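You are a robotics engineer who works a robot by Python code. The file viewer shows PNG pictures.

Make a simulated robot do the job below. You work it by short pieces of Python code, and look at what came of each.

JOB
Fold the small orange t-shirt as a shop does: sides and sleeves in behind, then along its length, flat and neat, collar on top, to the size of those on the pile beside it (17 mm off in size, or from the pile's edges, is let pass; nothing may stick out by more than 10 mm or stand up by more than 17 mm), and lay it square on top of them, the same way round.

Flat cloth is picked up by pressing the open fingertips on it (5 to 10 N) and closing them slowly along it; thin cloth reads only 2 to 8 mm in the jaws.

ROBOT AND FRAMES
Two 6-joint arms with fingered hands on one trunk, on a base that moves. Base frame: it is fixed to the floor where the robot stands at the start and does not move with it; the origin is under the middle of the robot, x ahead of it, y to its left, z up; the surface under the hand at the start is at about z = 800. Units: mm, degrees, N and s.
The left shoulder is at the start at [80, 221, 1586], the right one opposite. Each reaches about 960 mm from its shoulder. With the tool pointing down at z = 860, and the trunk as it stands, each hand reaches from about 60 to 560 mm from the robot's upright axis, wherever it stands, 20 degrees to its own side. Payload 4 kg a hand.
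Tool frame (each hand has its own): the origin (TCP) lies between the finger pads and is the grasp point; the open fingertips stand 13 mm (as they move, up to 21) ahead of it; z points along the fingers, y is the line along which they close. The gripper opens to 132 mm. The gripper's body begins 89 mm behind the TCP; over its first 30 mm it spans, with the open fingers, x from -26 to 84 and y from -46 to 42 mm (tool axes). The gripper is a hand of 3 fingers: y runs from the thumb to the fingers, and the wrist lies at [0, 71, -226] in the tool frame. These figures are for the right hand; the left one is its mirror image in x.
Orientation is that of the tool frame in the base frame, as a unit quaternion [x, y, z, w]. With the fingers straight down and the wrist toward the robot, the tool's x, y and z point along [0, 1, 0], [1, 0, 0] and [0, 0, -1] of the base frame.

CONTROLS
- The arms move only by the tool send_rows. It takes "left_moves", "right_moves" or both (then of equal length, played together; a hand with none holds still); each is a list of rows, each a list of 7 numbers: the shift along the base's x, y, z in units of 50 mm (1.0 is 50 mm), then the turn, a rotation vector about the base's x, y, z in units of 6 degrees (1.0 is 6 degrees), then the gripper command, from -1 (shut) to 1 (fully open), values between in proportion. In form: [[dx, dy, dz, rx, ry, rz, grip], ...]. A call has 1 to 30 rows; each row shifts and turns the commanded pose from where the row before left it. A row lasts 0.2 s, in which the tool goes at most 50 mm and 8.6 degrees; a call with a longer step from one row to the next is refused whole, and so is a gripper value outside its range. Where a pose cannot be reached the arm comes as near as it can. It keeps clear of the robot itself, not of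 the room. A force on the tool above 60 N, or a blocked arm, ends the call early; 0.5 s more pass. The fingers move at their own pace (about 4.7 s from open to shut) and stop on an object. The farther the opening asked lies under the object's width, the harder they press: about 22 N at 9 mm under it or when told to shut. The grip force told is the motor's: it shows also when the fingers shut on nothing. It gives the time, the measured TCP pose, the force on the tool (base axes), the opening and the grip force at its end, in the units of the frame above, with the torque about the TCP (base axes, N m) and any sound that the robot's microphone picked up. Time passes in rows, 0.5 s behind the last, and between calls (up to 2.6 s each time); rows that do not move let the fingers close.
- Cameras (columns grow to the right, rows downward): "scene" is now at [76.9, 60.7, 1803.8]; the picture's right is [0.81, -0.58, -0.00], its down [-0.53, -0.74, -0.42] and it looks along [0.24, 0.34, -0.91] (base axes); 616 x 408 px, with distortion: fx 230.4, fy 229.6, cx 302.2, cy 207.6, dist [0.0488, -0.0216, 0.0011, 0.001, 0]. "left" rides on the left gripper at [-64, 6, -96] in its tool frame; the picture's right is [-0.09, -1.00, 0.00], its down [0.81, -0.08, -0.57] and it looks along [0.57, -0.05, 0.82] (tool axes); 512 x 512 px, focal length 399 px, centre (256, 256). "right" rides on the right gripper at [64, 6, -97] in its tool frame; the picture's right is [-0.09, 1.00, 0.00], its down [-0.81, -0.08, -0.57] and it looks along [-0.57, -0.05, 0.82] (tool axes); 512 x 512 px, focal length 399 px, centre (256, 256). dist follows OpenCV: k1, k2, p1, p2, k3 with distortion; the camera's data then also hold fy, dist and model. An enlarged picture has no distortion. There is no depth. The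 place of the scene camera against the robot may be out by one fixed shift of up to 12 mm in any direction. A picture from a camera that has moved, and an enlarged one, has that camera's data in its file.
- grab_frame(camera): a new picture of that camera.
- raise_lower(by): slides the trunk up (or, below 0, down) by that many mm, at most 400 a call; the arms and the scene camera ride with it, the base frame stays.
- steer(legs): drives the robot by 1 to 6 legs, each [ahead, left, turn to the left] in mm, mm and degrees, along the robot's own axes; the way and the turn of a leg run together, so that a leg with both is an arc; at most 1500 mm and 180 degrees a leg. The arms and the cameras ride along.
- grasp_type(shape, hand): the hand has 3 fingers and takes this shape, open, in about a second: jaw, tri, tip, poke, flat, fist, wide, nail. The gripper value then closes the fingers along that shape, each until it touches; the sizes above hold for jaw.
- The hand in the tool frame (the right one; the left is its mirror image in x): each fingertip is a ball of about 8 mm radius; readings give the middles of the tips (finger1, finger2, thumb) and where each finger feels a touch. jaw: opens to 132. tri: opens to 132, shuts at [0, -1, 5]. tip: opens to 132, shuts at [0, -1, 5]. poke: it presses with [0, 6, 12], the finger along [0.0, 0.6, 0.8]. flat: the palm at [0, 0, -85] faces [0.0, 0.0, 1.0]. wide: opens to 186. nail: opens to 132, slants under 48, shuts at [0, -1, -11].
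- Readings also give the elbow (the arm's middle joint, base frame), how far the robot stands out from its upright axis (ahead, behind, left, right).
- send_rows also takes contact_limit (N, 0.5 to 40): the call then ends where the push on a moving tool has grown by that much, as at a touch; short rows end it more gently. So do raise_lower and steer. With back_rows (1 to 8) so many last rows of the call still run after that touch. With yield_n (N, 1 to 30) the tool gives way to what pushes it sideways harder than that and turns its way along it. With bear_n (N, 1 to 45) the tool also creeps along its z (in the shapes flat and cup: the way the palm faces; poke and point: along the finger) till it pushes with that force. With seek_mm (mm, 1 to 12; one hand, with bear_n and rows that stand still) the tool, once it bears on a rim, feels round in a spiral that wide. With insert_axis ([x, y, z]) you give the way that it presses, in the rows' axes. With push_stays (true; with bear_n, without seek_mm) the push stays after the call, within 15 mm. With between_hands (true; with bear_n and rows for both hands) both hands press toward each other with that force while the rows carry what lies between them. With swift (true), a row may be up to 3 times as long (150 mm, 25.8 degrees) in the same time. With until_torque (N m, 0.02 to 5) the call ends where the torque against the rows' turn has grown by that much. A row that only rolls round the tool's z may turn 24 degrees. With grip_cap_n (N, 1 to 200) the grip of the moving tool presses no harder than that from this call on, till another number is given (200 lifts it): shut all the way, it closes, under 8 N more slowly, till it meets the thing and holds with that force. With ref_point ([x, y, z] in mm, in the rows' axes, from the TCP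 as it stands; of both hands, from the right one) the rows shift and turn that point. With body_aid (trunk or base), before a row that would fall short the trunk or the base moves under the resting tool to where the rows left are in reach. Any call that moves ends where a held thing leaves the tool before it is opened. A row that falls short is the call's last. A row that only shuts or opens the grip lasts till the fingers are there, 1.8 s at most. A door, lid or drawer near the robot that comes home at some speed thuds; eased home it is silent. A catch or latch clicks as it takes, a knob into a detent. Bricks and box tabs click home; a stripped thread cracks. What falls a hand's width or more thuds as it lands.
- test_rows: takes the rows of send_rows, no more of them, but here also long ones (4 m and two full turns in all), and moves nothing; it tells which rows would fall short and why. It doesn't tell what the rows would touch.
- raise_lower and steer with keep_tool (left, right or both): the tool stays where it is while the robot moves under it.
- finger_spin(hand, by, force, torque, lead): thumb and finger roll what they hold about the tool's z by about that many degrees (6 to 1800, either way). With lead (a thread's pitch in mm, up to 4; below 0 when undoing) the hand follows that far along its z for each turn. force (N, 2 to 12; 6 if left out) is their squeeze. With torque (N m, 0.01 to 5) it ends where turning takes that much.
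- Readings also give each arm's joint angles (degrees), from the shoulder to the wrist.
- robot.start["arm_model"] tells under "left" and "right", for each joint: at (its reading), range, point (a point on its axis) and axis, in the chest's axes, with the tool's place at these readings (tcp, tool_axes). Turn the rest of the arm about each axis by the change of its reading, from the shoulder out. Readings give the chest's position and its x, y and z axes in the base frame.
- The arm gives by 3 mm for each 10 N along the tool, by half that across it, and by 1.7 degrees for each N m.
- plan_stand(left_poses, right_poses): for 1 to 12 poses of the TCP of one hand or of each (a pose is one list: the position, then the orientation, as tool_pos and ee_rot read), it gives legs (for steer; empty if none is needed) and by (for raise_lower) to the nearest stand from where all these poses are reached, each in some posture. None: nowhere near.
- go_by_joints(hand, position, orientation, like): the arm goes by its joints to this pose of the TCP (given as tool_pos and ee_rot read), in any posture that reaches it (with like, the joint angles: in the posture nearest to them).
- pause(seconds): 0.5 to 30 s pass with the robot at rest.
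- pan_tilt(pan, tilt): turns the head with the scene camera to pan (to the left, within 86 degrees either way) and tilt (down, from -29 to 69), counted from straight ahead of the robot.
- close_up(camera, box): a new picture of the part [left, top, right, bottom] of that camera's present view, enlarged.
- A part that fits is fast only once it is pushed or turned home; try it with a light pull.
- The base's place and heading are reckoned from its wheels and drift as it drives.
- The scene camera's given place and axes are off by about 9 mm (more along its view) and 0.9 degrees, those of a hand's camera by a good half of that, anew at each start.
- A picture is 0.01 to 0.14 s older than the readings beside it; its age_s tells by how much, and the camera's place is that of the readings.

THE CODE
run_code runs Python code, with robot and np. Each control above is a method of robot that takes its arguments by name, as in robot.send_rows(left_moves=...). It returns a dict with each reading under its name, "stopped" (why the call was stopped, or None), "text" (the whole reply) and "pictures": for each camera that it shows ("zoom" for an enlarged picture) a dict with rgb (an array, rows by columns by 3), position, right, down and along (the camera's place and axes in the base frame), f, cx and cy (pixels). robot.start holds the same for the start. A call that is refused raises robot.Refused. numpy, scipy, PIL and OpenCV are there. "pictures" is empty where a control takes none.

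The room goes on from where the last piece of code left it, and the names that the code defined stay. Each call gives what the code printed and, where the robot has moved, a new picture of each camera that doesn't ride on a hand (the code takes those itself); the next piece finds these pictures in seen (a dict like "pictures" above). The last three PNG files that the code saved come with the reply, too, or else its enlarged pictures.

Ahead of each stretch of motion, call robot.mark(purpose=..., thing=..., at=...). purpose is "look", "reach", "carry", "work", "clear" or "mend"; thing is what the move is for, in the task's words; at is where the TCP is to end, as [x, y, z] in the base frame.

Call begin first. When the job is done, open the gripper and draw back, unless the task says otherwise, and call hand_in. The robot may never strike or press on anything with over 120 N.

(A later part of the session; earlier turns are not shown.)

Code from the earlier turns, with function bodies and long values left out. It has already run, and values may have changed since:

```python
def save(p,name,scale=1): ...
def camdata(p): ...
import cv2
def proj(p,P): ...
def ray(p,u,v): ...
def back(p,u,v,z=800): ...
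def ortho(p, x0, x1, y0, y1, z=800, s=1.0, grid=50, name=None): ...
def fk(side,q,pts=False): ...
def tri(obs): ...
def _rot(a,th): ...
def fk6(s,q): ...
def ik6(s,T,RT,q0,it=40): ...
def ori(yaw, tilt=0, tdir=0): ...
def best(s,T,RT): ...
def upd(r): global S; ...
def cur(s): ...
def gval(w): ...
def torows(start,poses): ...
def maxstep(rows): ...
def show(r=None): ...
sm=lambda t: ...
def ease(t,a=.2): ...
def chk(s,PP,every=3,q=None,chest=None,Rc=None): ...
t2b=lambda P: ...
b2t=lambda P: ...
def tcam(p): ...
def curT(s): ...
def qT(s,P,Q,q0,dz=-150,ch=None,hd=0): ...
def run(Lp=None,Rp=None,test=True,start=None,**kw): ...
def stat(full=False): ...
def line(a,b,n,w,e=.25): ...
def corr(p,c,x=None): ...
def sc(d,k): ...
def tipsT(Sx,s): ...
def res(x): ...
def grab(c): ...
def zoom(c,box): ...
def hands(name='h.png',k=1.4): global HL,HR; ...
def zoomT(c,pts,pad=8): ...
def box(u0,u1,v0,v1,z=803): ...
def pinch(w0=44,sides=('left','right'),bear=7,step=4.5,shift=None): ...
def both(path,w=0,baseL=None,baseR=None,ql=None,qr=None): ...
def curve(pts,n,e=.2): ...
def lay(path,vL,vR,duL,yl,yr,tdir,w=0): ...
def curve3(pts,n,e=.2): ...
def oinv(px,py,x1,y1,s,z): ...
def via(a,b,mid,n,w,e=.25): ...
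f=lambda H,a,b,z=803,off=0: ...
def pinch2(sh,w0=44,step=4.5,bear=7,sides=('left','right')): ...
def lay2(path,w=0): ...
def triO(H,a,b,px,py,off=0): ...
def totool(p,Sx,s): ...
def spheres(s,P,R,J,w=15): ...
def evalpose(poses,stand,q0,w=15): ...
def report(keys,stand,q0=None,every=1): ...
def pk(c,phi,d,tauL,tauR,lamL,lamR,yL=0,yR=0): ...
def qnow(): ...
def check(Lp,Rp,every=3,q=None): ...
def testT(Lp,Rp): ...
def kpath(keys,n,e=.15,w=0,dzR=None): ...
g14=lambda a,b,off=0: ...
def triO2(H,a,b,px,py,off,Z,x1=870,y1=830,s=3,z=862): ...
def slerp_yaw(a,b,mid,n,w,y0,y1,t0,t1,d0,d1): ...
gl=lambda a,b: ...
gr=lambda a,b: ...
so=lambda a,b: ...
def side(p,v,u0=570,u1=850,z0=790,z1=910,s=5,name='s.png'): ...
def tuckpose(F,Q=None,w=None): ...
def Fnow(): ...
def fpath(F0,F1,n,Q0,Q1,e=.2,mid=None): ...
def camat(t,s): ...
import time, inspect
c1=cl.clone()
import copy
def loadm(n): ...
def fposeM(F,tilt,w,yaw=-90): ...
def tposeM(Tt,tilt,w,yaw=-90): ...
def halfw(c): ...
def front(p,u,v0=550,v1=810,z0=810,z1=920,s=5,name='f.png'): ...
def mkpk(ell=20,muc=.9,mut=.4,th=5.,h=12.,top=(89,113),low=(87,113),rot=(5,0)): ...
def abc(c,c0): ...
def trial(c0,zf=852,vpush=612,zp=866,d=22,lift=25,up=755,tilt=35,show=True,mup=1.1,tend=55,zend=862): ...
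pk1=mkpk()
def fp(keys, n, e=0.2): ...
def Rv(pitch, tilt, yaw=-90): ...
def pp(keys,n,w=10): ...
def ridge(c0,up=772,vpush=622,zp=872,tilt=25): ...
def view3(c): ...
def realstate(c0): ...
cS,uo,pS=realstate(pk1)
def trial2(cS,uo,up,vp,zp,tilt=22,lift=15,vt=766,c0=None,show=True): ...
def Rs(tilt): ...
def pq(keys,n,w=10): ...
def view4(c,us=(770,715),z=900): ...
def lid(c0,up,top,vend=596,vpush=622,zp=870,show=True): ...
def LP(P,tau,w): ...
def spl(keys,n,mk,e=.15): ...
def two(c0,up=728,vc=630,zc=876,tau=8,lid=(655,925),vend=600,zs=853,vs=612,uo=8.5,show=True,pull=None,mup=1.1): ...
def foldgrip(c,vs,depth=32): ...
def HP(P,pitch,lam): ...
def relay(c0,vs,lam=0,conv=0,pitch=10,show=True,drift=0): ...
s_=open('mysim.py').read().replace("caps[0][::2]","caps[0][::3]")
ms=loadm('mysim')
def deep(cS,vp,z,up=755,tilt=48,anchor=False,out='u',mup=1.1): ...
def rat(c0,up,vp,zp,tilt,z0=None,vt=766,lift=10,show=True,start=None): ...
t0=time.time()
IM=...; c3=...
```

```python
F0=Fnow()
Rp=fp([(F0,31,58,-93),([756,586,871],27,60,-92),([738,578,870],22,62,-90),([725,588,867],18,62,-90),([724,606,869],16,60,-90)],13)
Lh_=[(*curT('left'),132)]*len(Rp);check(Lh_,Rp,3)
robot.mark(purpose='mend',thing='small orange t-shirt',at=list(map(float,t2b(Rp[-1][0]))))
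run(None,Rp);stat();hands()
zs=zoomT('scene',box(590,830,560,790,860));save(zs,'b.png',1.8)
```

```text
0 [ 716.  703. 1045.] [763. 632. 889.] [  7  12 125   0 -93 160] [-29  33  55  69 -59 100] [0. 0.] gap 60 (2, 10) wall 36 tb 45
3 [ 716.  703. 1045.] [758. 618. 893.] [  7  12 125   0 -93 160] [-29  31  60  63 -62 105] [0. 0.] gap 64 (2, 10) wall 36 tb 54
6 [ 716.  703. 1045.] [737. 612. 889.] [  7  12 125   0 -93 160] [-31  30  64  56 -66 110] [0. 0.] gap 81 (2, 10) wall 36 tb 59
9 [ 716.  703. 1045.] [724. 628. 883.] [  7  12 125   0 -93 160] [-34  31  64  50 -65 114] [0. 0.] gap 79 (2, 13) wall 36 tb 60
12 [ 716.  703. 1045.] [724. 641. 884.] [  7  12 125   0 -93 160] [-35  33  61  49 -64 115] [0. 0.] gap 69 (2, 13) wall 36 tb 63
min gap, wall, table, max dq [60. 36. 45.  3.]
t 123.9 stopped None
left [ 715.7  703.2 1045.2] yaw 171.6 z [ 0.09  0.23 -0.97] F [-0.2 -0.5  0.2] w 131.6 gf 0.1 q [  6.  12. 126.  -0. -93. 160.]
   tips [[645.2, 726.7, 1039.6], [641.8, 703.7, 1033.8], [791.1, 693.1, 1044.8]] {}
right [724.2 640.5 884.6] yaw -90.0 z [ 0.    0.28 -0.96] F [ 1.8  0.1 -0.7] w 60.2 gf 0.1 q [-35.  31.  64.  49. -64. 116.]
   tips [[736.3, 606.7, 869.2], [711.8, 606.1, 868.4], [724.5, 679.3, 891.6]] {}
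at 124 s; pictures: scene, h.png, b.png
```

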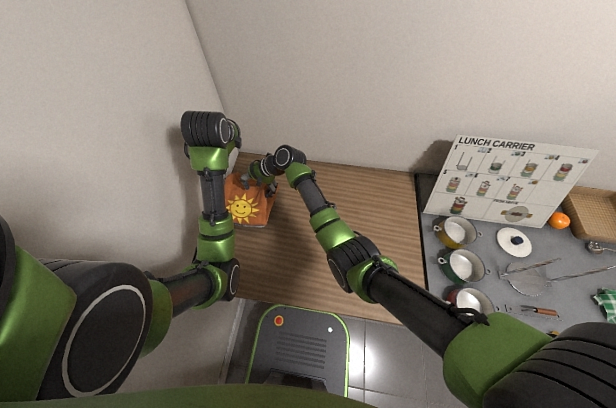

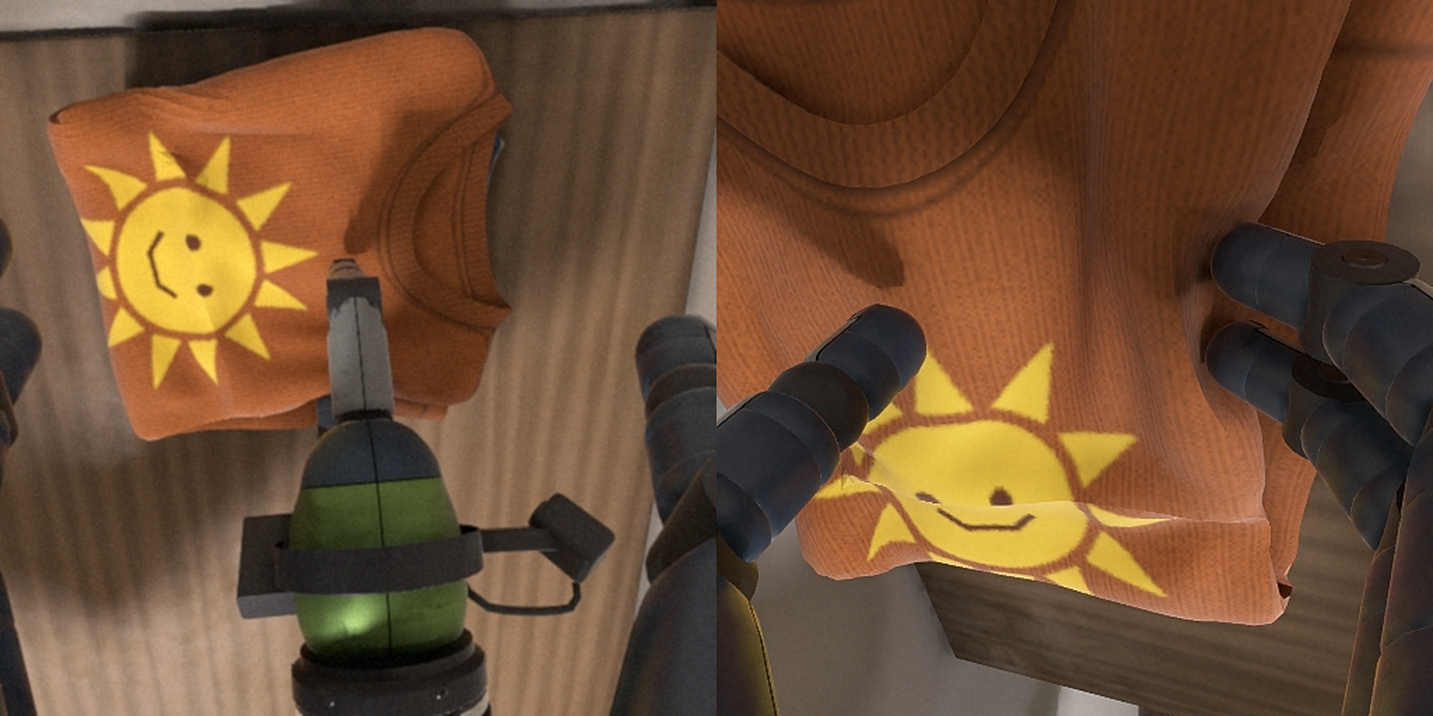

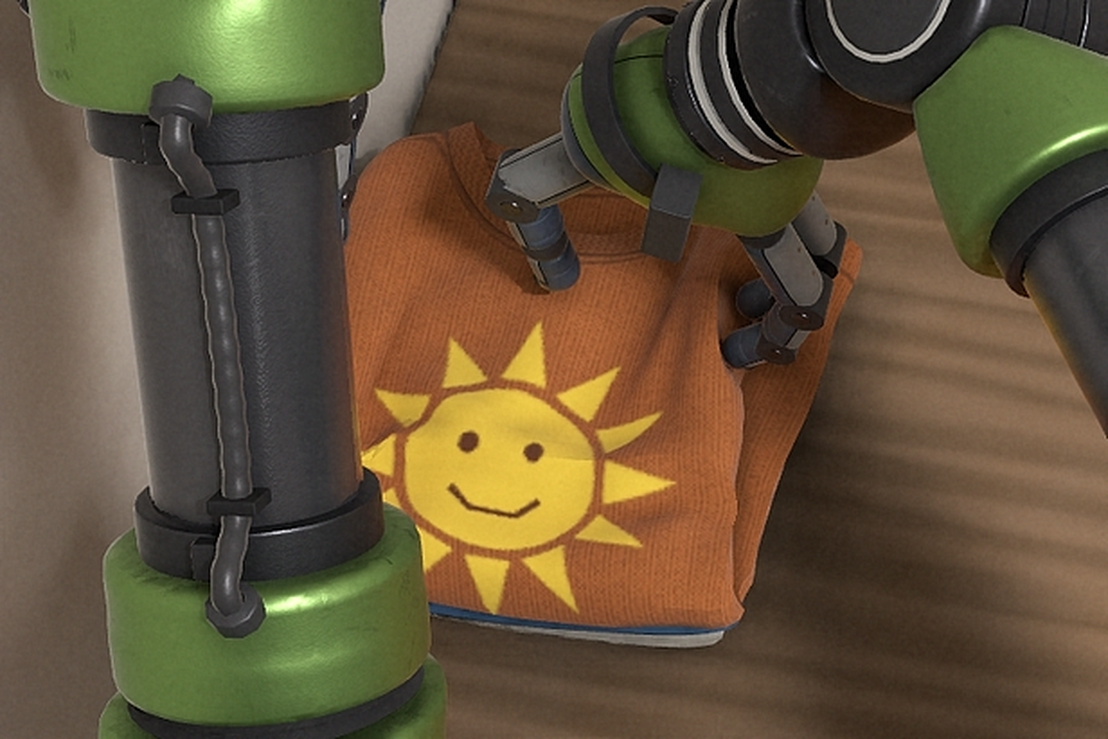

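```python
F0=Fnow()
Rp=fp([(F0,16,60,-90),([724,624,866.5],11,44,-90)],7)
check([(*curT('left'),132)]*len(Rp),Rp,0)
run(None,Rp);stat();hands()
zs=zoomT('scene',box(590,830,560,790,860));save(zs,'b.png',1.8)
```

```text
min gap, wall, table, max dq [47. 36. 63.  3.]
t 125.6 stopped None
left [ 715.7  703.3 1045.1] yaw 171.6 z [ 0.09  0.23 -0.97] F [-0.3 -0.5  0.2] w 131.6 gf 0.0 q [  6.  12. 126.  -0. -93. 160.]
   tips [[645.1, 726.8, 1039.5], [641.7, 703.7, 1033.7], [791.0, 693.1, 1044.7]] {}
right [724.4 652.5 876.9] yaw -90.1 z [ 0.01  0.19 -0.98] F [ 1.7 -0.4  0.4] w 44.8 gf 0.0 q [-38.  35.  58.  43. -64. 118.]
   tips [[736.6, 623.8, 865.9], [712.1, 624.2, 865.8], [724.3, 683.8, 879.2]] {}
at 126 s; pictures: scene, h.png, b.png
```

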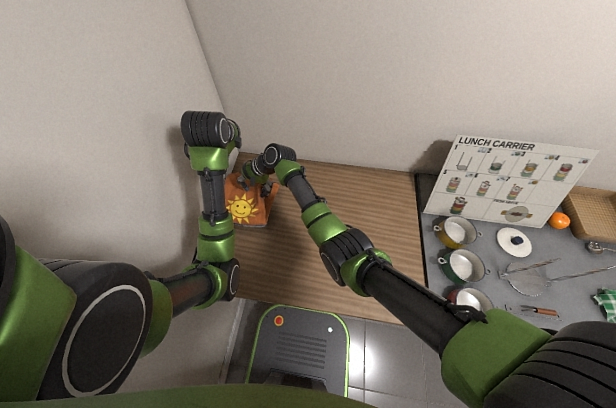

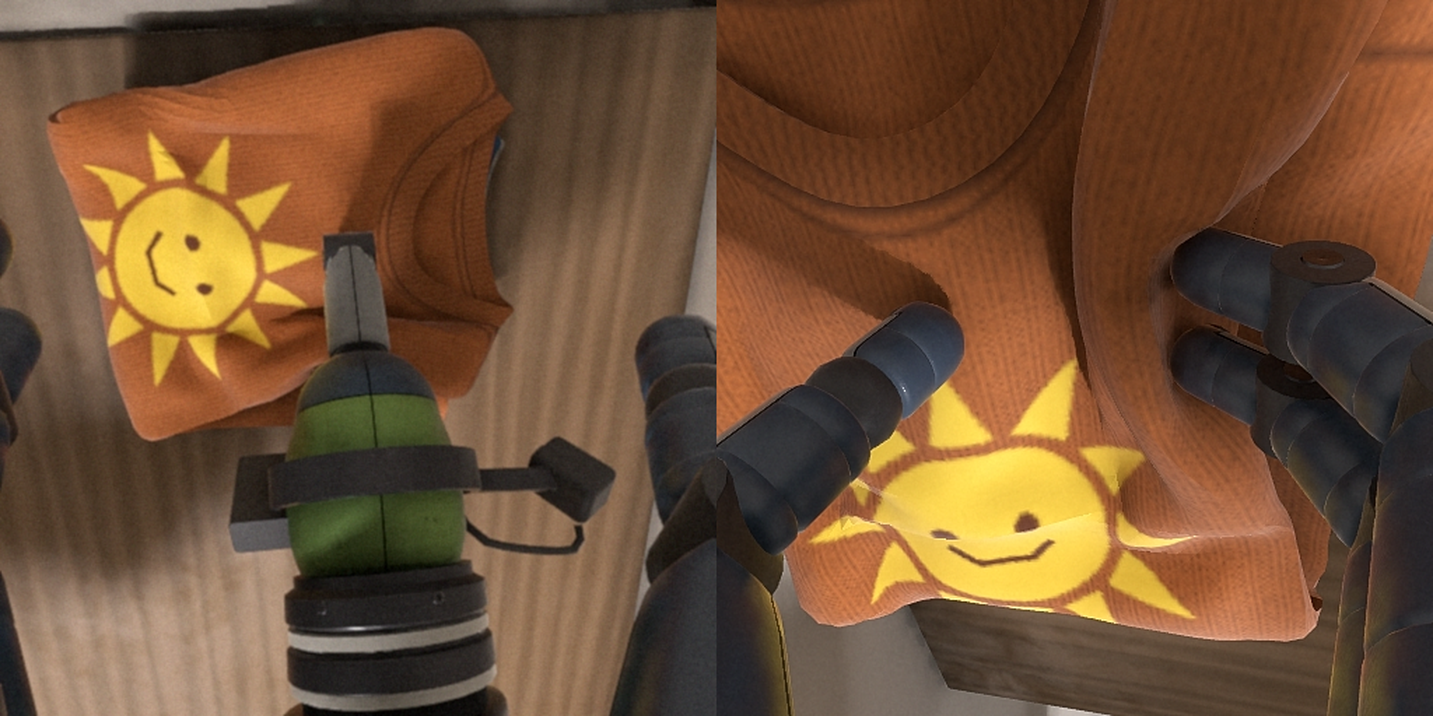

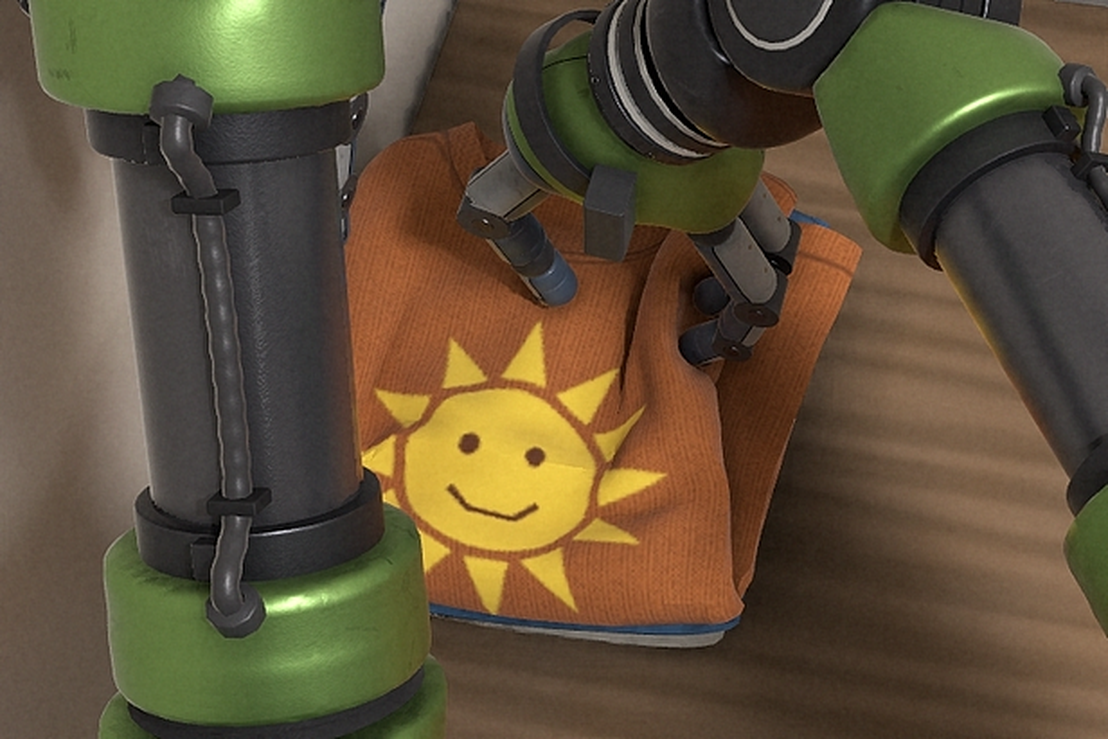

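```python
F0=Fnow();ws=[40,35.5,31,26.5,22,17.5,13];ts=np.linspace(10,7,len(ws))
Rp=[fposeM([724,624.5,866],t,w) for t,w in zip(ts,ws)]
Rp+=[(Rp[-1][0]+[0,-1,0],Rp[-1][1],0)]*4
run(None,Rp);stat();hands()
zs=zoomT('scene',box(590,830,560,790,860));save(zs,'b.png',1.8)
```

```text
t 128.2 stopped None
left [ 715.7  703.3 1045.2] yaw 171.6 z [ 0.09  0.23 -0.97] F [-0.5 -0.4  0.1] w 131.6 gf 0.1 q [  6.  12. 126.  -0. -93. 160.]
   tips [[645.1, 726.8, 1039.6], [641.7, 703.7, 1033.8], [791.0, 693.1, 1044.8]] {}
right [724.1 638.  873. ] yaw -90.2 z [-0.    0.12 -0.99] F [ 0.7 -0.2  0.3] w 12.4 gf 21.6 q [-38.  35.  58.  39. -66. 120.]
   tips [[735.9, 628.8, 868.6], [711.8, 628.1, 868.6], [723.8, 645.3, 873.8]] {}
at 128 s; pictures: scene, h.png, b.png
```

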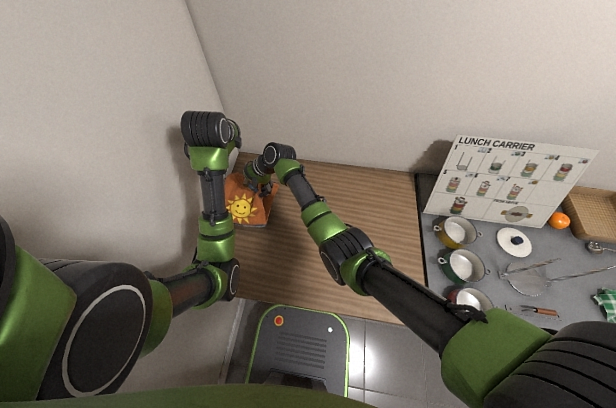

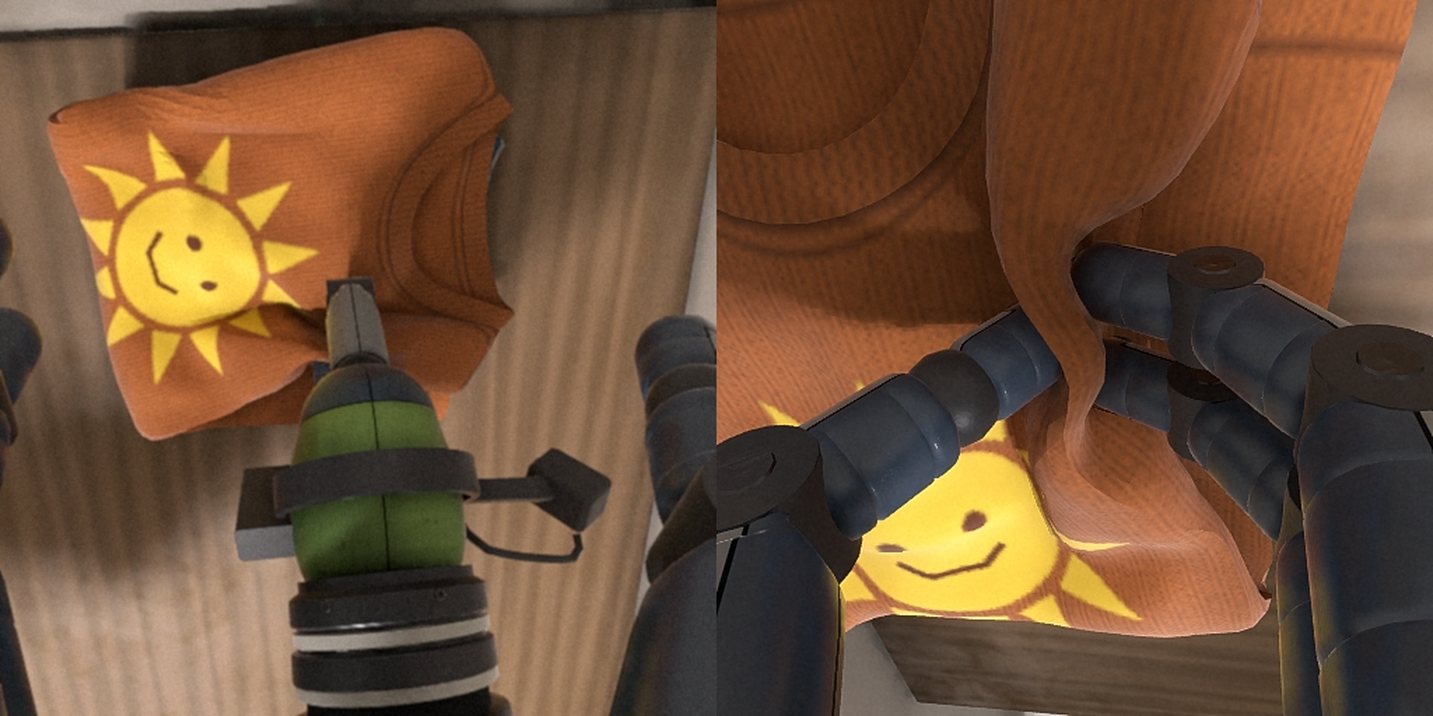

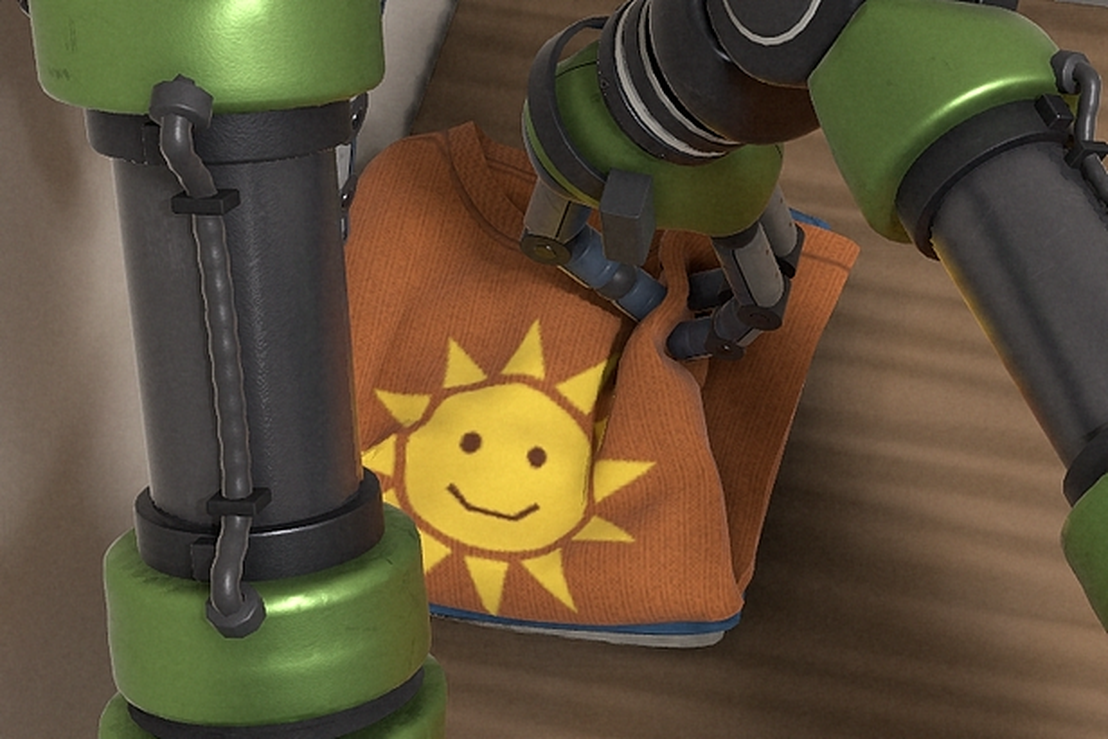

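```python
OLD=HL
def topv(name='o.png',z=860):
    ortho(HL,560,860,540,810,z=z,s=3,grid=20,name=name)
P_,Q_=curT('right')
Rp=spl([(P_,7),([724,630,879],15),([723,617,879],26)],7,lambda P,t:(P,Rs(t),0))[1:]
robot.mark(purpose='mend',thing='small orange t-shirt',at=list(map(float,t2b(Rp[-1][0]))))
run(None,Rp);stat();hands();topv()
```

```text
t 130.2 stopped None
left [ 715.7  703.2 1045.2] yaw 171.6 z [ 0.09  0.23 -0.97] F [-0.1 -0.5  0. ] w 131.6 gf 0.0 q [  6.  12. 126.  -0. -93. 160.]
   tips [[645.2, 726.7, 1039.6], [641.8, 703.7, 1033.8], [791.1, 693.1, 1044.8]] {}
right [723.  616.2 878.9] yaw -89.8 z [-0.    0.44 -0.9 ] F [ 1.2  0.1 -0.4] w 11.0 gf 22.1 q [-30.  26.  67.  61. -64. 106.]
   tips [[734.9, 610.5, 872.2], [711.2, 609.2, 872.2], [723.2, 624.0, 881.1]] {}
at 130 s; pictures: scene, h.png, o.png
```

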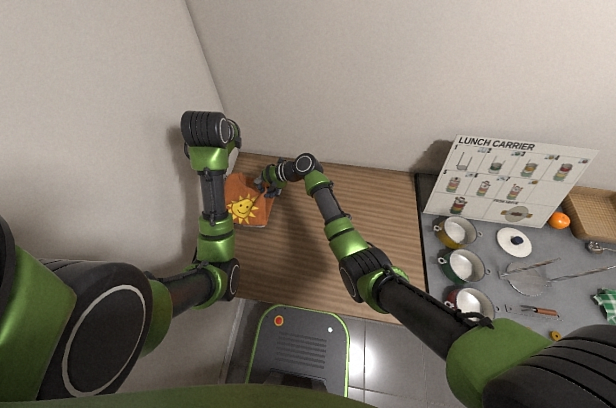

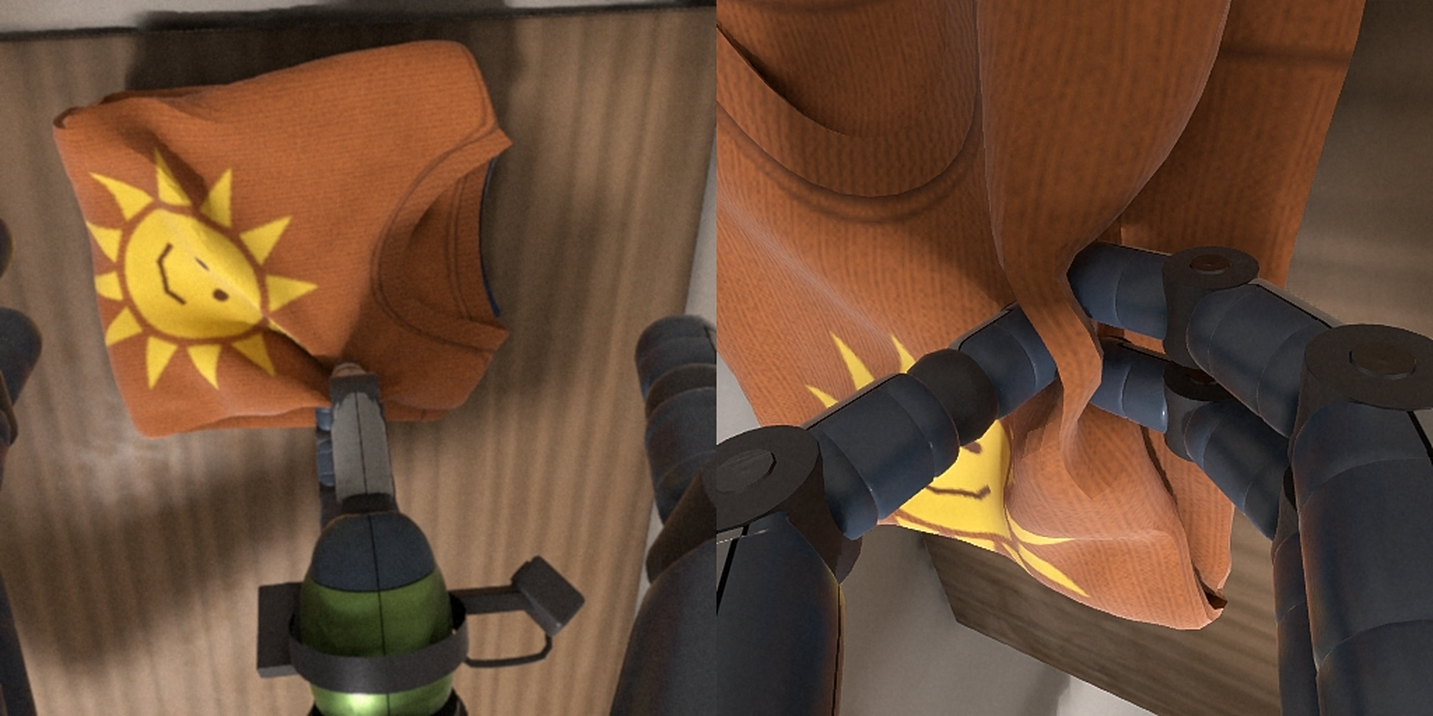

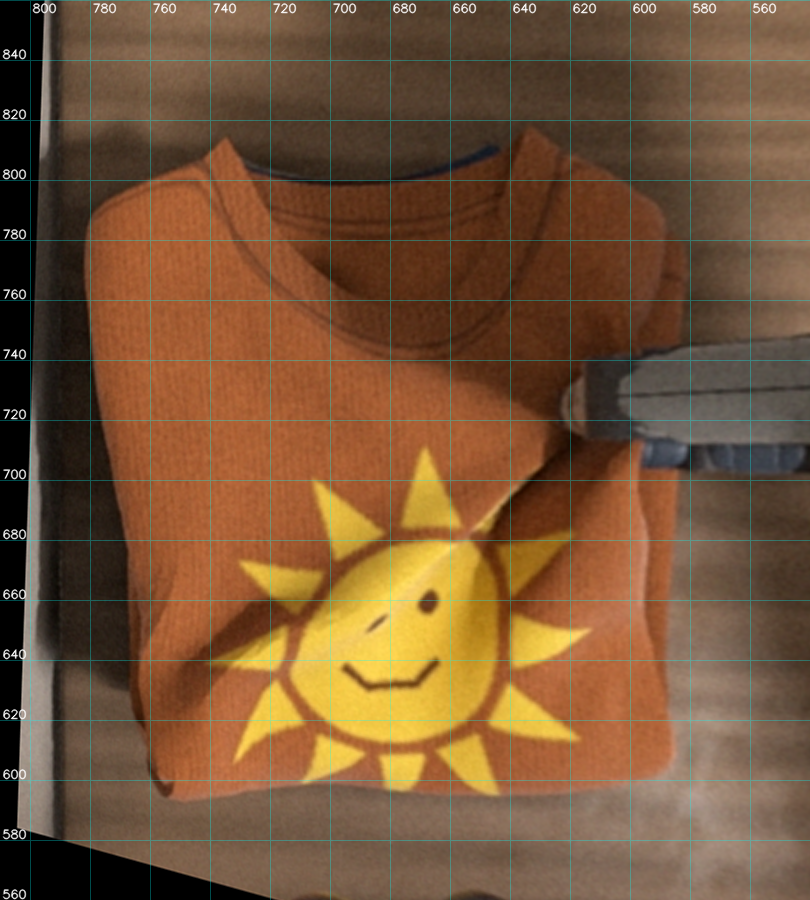

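```python
def outl(c,sc=1.5,size=460,cen=(705,679)):
    im=np.full((size,size,3),250,np.uint8);nb=np.argmax(np.linalg.norm(np.diff(c.M,axis=0),axis=1)>25)+1
    pj=lambda X:(int(16*(size/2-sc*(X[1]-cen[1]))),int(16*(size/2-sc*(X[0]-cen[0]))))
    for i in range(nb):
        j=(i+1)%nb;m=c.M[i];col=(230,120,40) if abs(m[0]+7)<97 else((40,150,60) if m[0]>0 else (50,100,220))
        cv2.line(im,pj(c.x[i]),pj(c.x[j]),col,2 if m[1]<236 else 1,cv2.LINE_AA,4)
    for x in range(600,821,20): cv2.putText(im,str(x),(0,pj([x,0])[1]//16+4),0,.35,(0,0,0),1)
    for y in range(580,801,40): cv2.putText(im,str(y),(pj([0,y])[0]//16-10,12),0,.35,(0,0,0),1)
    return im
def qm(c):
    o=[]
    for q_ in(0,1,2,5): o.append(np.round(np.percentile(c.x[:,1],[q_,100-q_])).astype(int).tolist())
    return o
ms.sheet([outl(pk1),outl(c1),outl(c3)]);print(qm(pk1),qm(c1),qm(c3))
zl=zoomT('left',box(590,830,580,790,865));save(zl,'a.png',2)
```

```text
[[572, 783], [581, 773], [587, 768], [592, 762]] [[565, 795], [574, 785], [580, 778], [586, 769]] [[571, 766], [580, 763], [583, 759], [589, 755]]
at 130 s; pictures: m.png, a.png
```

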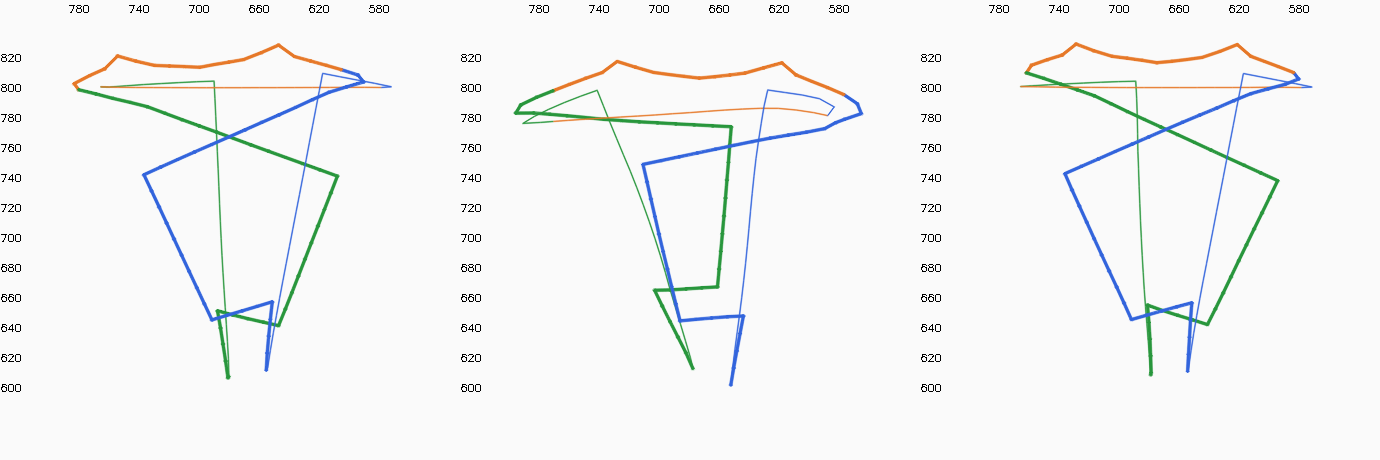

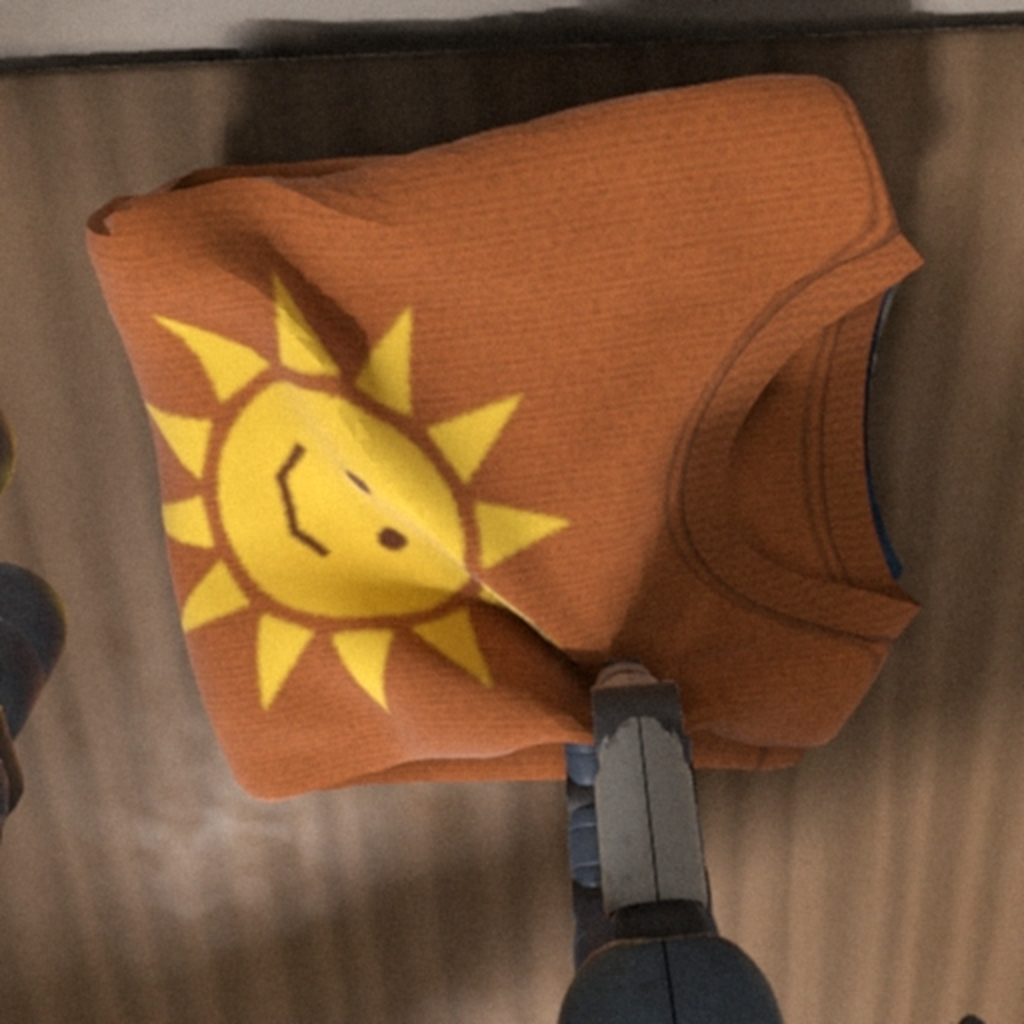

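```python
s_=open('mycloth.py').read()
if 'SL=' not in s_:
    s_=s_.replace("def make_mesh(h=12.):","SL=[0]\ndef make_mesh(h=12.):").replace("(259,111),(204,203)","(259-SL[0],111-SL[0]*.57),(204-SL[0],203-SL[0]*.57)");open('mycloth.py','w').write(s_)
mc=loadm('mycloth')
def TP(P,t,w): return (np.array(P,float),Rs(t),w)
def missed(sl,**kw):
    mc.SL[0]=sl;c0=mkpk(low=(87,116),**kw);c=c0.clone();up=724+uo
    pb=[fposeM([up,570,862],18,62),fposeM([up,595,862],18,62),fposeM([up,624,864],11,44)];ms.go(c,[pb],.8)
    pb=[pb[-1],fposeM([up,626,866],7,10)];ms.go(c,[pb],.5)
    g=ms.clamp(c,*pb[-1][:2],rad=9,hw=12);print('sleeve in clamp',(c.M[g.idx,0]>150).sum());g=ms.Hold(c,g.idx[c.M[g.idx,0]<150],*pb[-1][:2])
    pa=[pb[-1],TP([up,630,877],15,10),TP([up,614,877],26,10)];ms.go(c,[pa],.7,[g]);print(abc(c,c0),ms.metrics(c));return c0,c,g,pa[-1]
def regrip(st,vin,zin,wo,zf,du=0,dv=0,t2=5,show=True):
    c0,c,g,p=st;c=c.clone();g=copy.copy(g);up=724+uo;im=[];V=lambda p=None:im.append(ms.view2(c,ms.fingers(*p) if p else None,us=(770,up))) if show else None
    pa=[p,TP([up,(614+vin)/2,zin+3],14,10),TP([up+du,vin,zin],t2,10)];ms.go(c,[pa],.8,[g])
    F=pa[-1][0]+pa[-1][1]@[0,13,5];pb=[pa[-1],fposeM(F,t2,wo),fposeM([F[0],F[1]+dv,zf],t2,wo),fposeM([F[0],F[1]+dv,zf],t2,10)];ms.go(c,[pb],1.);V(pb[-1])
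    g=ms.clamp(c,*pb[-1][:2],rad=9,hw=12);xs=c.M[g.idx];s=str(np.unique(np.round(xs[xs[:,1]<238,0]/10)*10).astype(int))+' lower %d'%(xs[:,1]>238).sum()
    p=pb[-1];v=p[0][1];v0=v;z=p[0][2]+6;n=TP([up+du,v-2,z],t2+5,10);ms.go(c,[[p,n]],.2,[g]);p=n;v-=2
    top=c.M[:,1]<110;hem=c.M[:,1]>390
    while c.x[top,1].max()>c.x[hem,1].max()+2 and v>585:
        v-=4;n=TP([up+du,v,z],min(40,t2+5+(v0-v)*.6),10);ms.go(c,[[p,n]],.07,[g]);p=n
    ms.release(c,.3);V();print((vin,zin,wo,zf,du,dv),s,'v',round(v),'abc',abc(c,c0),ms.metrics(c));return c,im
t0=time.time();stA=missed(12);IM=[ms.view2(stA[1],ms.fingers(*stA[3]),us=(770,724+uo))]
for a in((660,872,30,861),(660,872,50,861),(675,872,40,861,8),(650,872,60,862,8,8)):
    c3,im=regrip(stA,*a);IM+=im
ms.sheet([cv2.resize(i,None,fx=.56,fy=.56,interpolation=cv2.INTER_AREA) for i in IM]);print(time.time()-t0)
```

```text
sleeve in clamp 0
[0, 12, 0, 0, 0, 0] u [598 828] v [569 780] W 211 zmed 860 zmax 890 top [594 780] fold [588 762] hem [569 766]
(660, 872, 30, 861, 0, 0) [-100  -90  -70  -60  -50] lower 0 v 602 abc [0, 12, 0, 0, 0, 3] u [598 829] v [568 779] W 211 zmed 860 zmax 871 top [582 779] fold [588 761] hem [568 766]
(660, 872, 50, 861, 0, 0) [-100  -90  -70  -60  -50] lower 0 v 606 abc [0, 13, 0, 0, 0, 2] u [598 828] v [568 779] W 211 zmed 859 zmax 870 top [582 779] fold [588 761] hem [568 766]
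(675, 872, 40, 861, 8, 0) [-100  -90  -70  -60  -50    0] lower 0 v 653 abc [-1, 9, -1, -1, -1, 4] u [597 829] v [569 781] W 212 zmed 859 zmax 869 top [585 781] fold [589 762] hem [569 767]
(650, 872, 60, 862, 8, 8) [-100  -90  -70  -60  -50] lower 0 v 604 abc [-1, 12, -1, -1, -1, 1] u [599 832] v [569 781] W 212 zmed 859 zmax 871 top [585 781] fold [586 759] hem [569 768]
39.18196773529053
at 130 s; pictures: m.png
```

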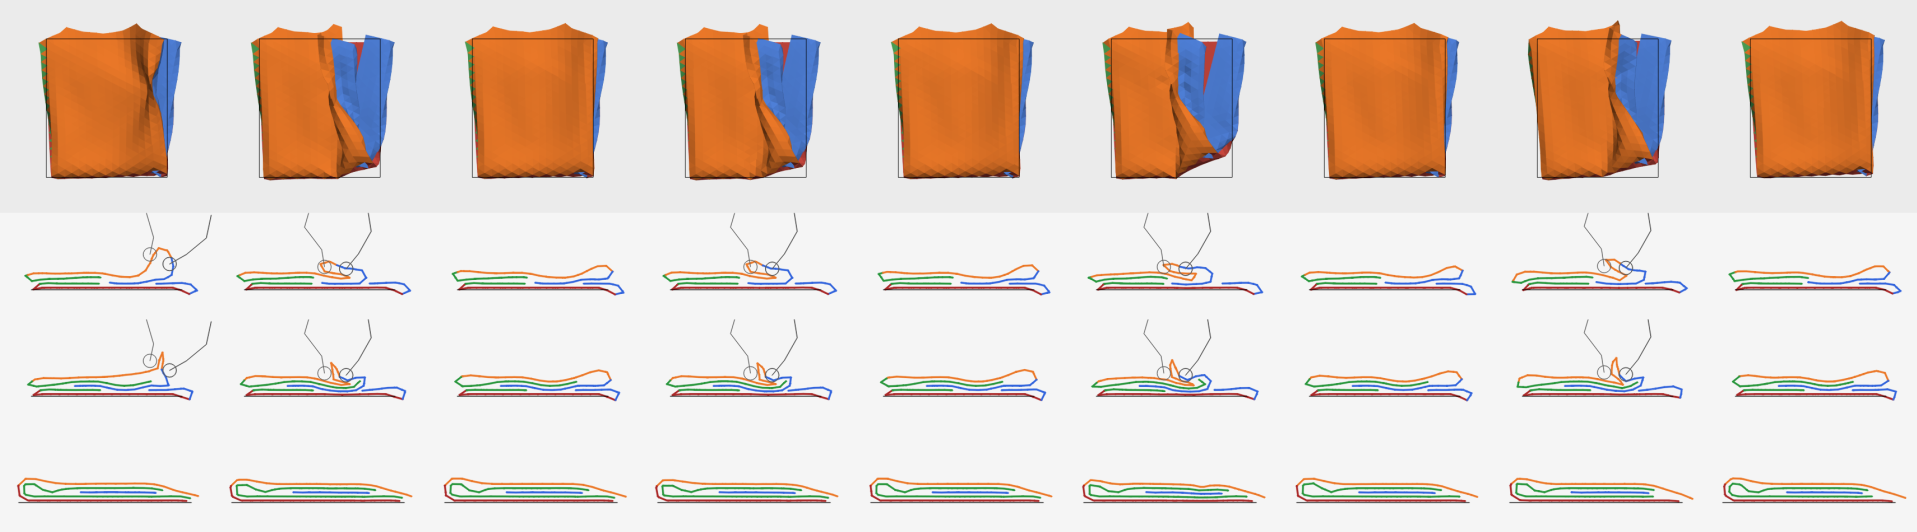

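```python
def settle(st):
    c0,c,g,p=st;c=c.clone();g=copy.copy(g);up=724+uo
    ms.go(c,[[p,TP([up,628,875],12,10)]],.4,[g]);ms.release(c,.5);return c
def lidtuck(c0,uL=772,lid=(660,930),ur=718,vp=675,z1=852,z2=857,yaw=-120,w=56,tilt=50,vend=606,show=True,ref=None):
    c=c0.clone();uL+=uo;ur+=uo;im=[];V=lambda z=885:im.append(view4(c,(uL,ur),z)) if show else None
    a=[LP([uL,602,864],0,66),LP([uL,622,866],0,50),LP([uL,636,868],0,10)];ms.go(c,[a],.9)
    g=ms.clamp(c,*a[-1][:2],rad=10,hw=12);xs=c.M[g.idx];s=str(np.unique(np.round(xs[xs[:,1]<238,0]/10)*10).astype(int))+' lower %d'%(xs[:,1]>238).sum()
    a=spl([([uL,636,868],0,10),([uL-8,*lid],-8,10)],8,LP);ms.go(c,[a],.7,[g]);V()
    b=[fposeM([ur,v,z],tilt,w,yaw) for v,z in((560,z1-4),(580,z1),(605,z1+1),(630,z2),((630+vp)/2,z2),(vp,z2))];ms.go(c,[[a[-1]]*2,b],1.5,[g,None]);V()
    b=[b[-1]]+[fposeM([ur,v,z],tilt,w,yaw) for v,z in((vp-10,z2+12),(610,z2+16),(550,z2+18))];ms.go(c,[[a[-1]]*2,b],.7,[g,None])
    a=spl([([uL-8,*lid],-8,10),([uL-3,(lid[0]+vend)/2+3,(lid[1]+870)/2],-18,10),([uL,vend,870],-35,10)],10,LP);ms.go(c,[a],.9,[g])
    ms.release(c,.4);V(870);print((uL-uo,lid,ur-uo,vp,z1,z2),s,halfw(c),abc(c,ref or c0),ms.metrics(c));return c,im
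t0=time.time();cB=settle(stA);print(halfw(cB),ms.metrics(cB));IM=[]
for kw in(dict(),dict(lid=(672,960),vp=690),dict(ur=700,vp=690,z1=850,z2=855)):
    c3,im=lidtuck(cB,**kw);IM+=im
ms.sheet([cv2.resize(i,None,fx=.56,fy=.56,interpolation=cv2.INTER_AREA) for i in IM]);print(time.time()-t0)
```

```text
[(587, 778), (587, 771), (590, 763), (580, 766), (571, 766)] u [596 827] v [568 780] W 212 zmed 859 zmax 869 top [586 780] fold [589 762] hem [568 766]
(np.float64(772.0), (660, 930), np.float64(718.0), 675, 852, 857) [-110 -100  -60  -50] lower 0 [(589, 779), (593, 776), (603, 776), (599, 785), (587, 782)] [-22, 10, -20, -20, -19, -12] u [604 830] v [585 785] W 200 zmed 860 zmax 887 top [587 779] fold [609 782] hem [585 784]
(np.float64(772.0), (672, 960), np.float64(718.0), 690, 852, 857) [-110 -100  -60  -50] lower 0 [(592, 773), (588, 768), (591, 765), (533, 766), (534, 766)] [-4, 9, -4, 1, 0, 44] u [605 830] v [532 773] W 240 zmed 859 zmax 880 top [588 773] fold [589 764] hem [534 766]
(np.float64(772.0), (660, 930), np.float64(700.0), 690, 850, 855) [-110 -100  -60  -50] lower 0 [(585, 775), (594, 777), (607, 781), (562, 788), (546, 777)] [-22, 9, -21, -16, -15, 33] u [600 835] v [544 793] W 249 zmed 858 zmax 889 top [583 777] fold [616 792] hem [544 782]
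41.38643956184387
at 130 s; pictures: m.png
```

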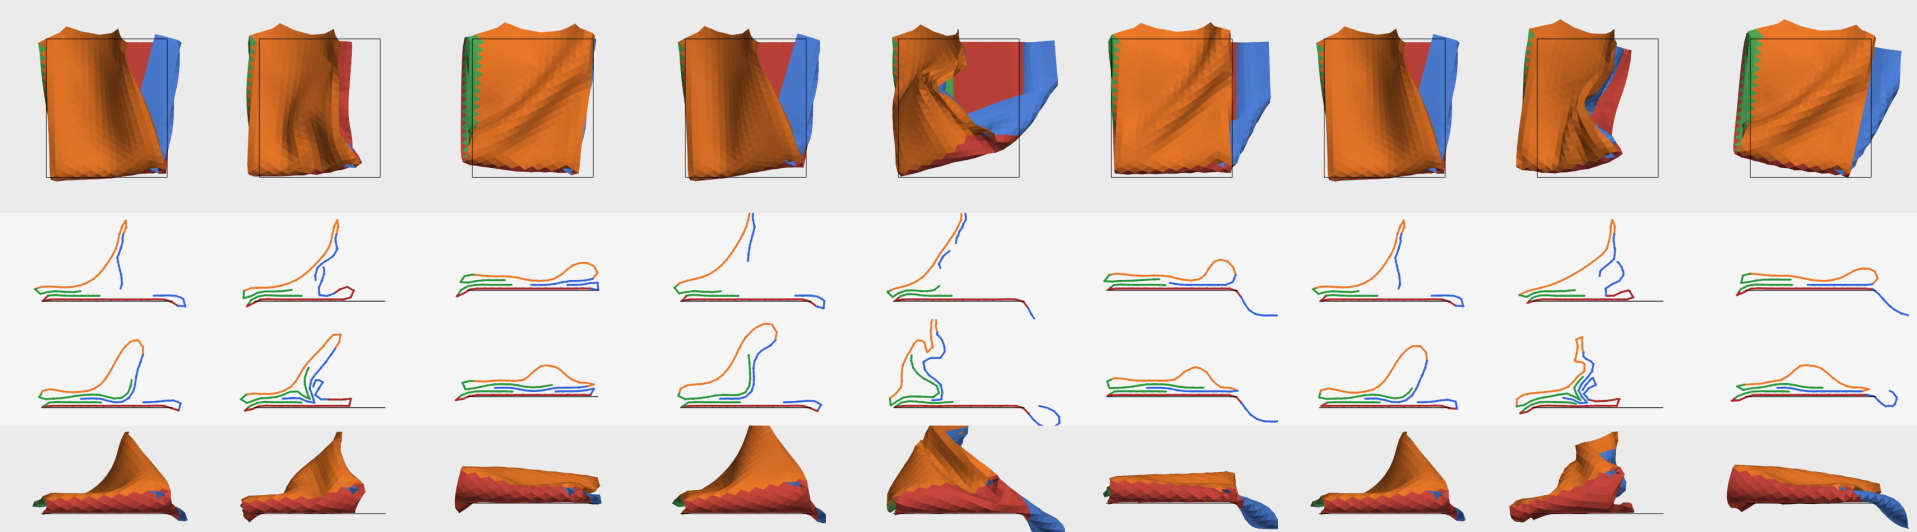

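```python
def missed(sl,low=(87,116),**kw):
    mc.SL[0]=sl;c0=mkpk(low=low,**kw);c=c0.clone();up=724+uo
    pb=[fposeM([up,570,862],18,62),fposeM([up,595,862],18,62),fposeM([up,624,864],11,44)];ms.go(c,[pb],.8)
    pb=[pb[-1],fposeM([up,626,866],7,10)];ms.go(c,[pb],.5)
    g=ms.clamp(c,*pb[-1][:2],rad=9,hw=12);g=ms.Hold(c,g.idx[c.M[g.idx,0]<150],*pb[-1][:2])
    pa=[pb[-1],TP([up,630,877],15,10),TP([up,614,877],26,10)];ms.go(c,[pa],.7,[g]);print(abc(c,c0),ms.metrics(c));return c0,c,g,pa[-1]
def lidpath(st,keys,T=(1.,.6,1.),vend=618):
    c0,c,g,p=st;c=c.clone();g=copy.copy(g);up=724+uo;im=[]
    K=[([up,614,877],26)]+[([up+(k[3] if len(k)>3 else 0),k[0],k[1]],k[2]) for k in keys]+[([up,vend,872],35)]
    mk=lambda P,t:TP(P,t,10)
    for seg,t in zip((K[:2],K[1:3],K[2:]),T):
        ms.go(c,[spl(seg,10,mk)],t,[g]);im.append(ms.section(c,0,722,np.array([705,690,910.]),1.3))
    ms.release(c,.4);im.append(ms.section(c,0,722,np.array([705,690,880.]),1.3));im.append(c.draw([0,-1,0],[1,0,0],np.array([705,679,860.]),380,1.2)[30:350])
    print(keys,halfw(c)[:3],abc(c,c0),ms.metrics(c));return c,np.vstack(im)
t0=time.time();stB=missed(6,low=(87,92));IM=[]
for ks_ in([(690,965,30),(720,925,30),(670,895,35)],[(680,985,0),(735,930,0),(680,895,20)],[(660,985,-20),(740,925,-10),(680,890,20)],[(720,985,50),(730,925,60),(680,895,50)],[(680,935,50),(700,895,60),(660,880,50)]):
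    c3,im=lidpath(stB,ks_);IM.append(im)
ms.sheet(IM);print(time.time()-t0)
```

```text
[0, 22, 0, 0, 0, 0] u [600 829] v [587 771] W 184 zmed 865 zmax 895 top [587 771] fold [588 762] hem [590 766]
[(690, 965, 30), (720, 925, 30), (670, 895, 35)] [(585, 778), (586, 772), (590, 764)] [-1, 9, -1, 0, 0, 0] u [597 828] v [583 781] W 197 zmed 859 zmax 873 top [583 781] fold [589 763] hem [590 767]
[(680, 985, 0), (735, 930, 0), (680, 895, 20)] [(585, 778), (586, 773), (588, 765)] [-2, 9, 1, 0, 0, 0] u [600 831] v [584 780] W 196 zmed 859 zmax 873 top [584 780] fold [589 764] hem [590 767]
[(660, 985, -20), (740, 925, -10), (680, 890, 20)] [(615, 755), (606, 760), (597, 762)] [1, 4, 32, 1, 0, 0] u [601 829] v [588 767] W 179 zmed 872 zmax 894 top [608 760] fold [588 763] hem [590 767]
[(720, 985, 50), (730, 925, 60), (680, 895, 50)] [(602, 779), (607, 774), (601, 767)] [-2, 7, 0, 1, 0, 1] u [600 829] v [590 779] W 189 zmed 864 zmax 880 top [602 779] fold [591 766] hem [590 767]
[(680, 935, 50), (700, 895, 60), (660, 880, 50)] [(598, 776), (591, 771), (591, 763)] [0, 11, 0, 0, 0, 0] u [597 825] v [589 780] W 191 zmed 861 zmax 881 top [591 780] fold [589 763] hem [590 767]
46.7472767829895
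at 130 s; pictures: m.png
```

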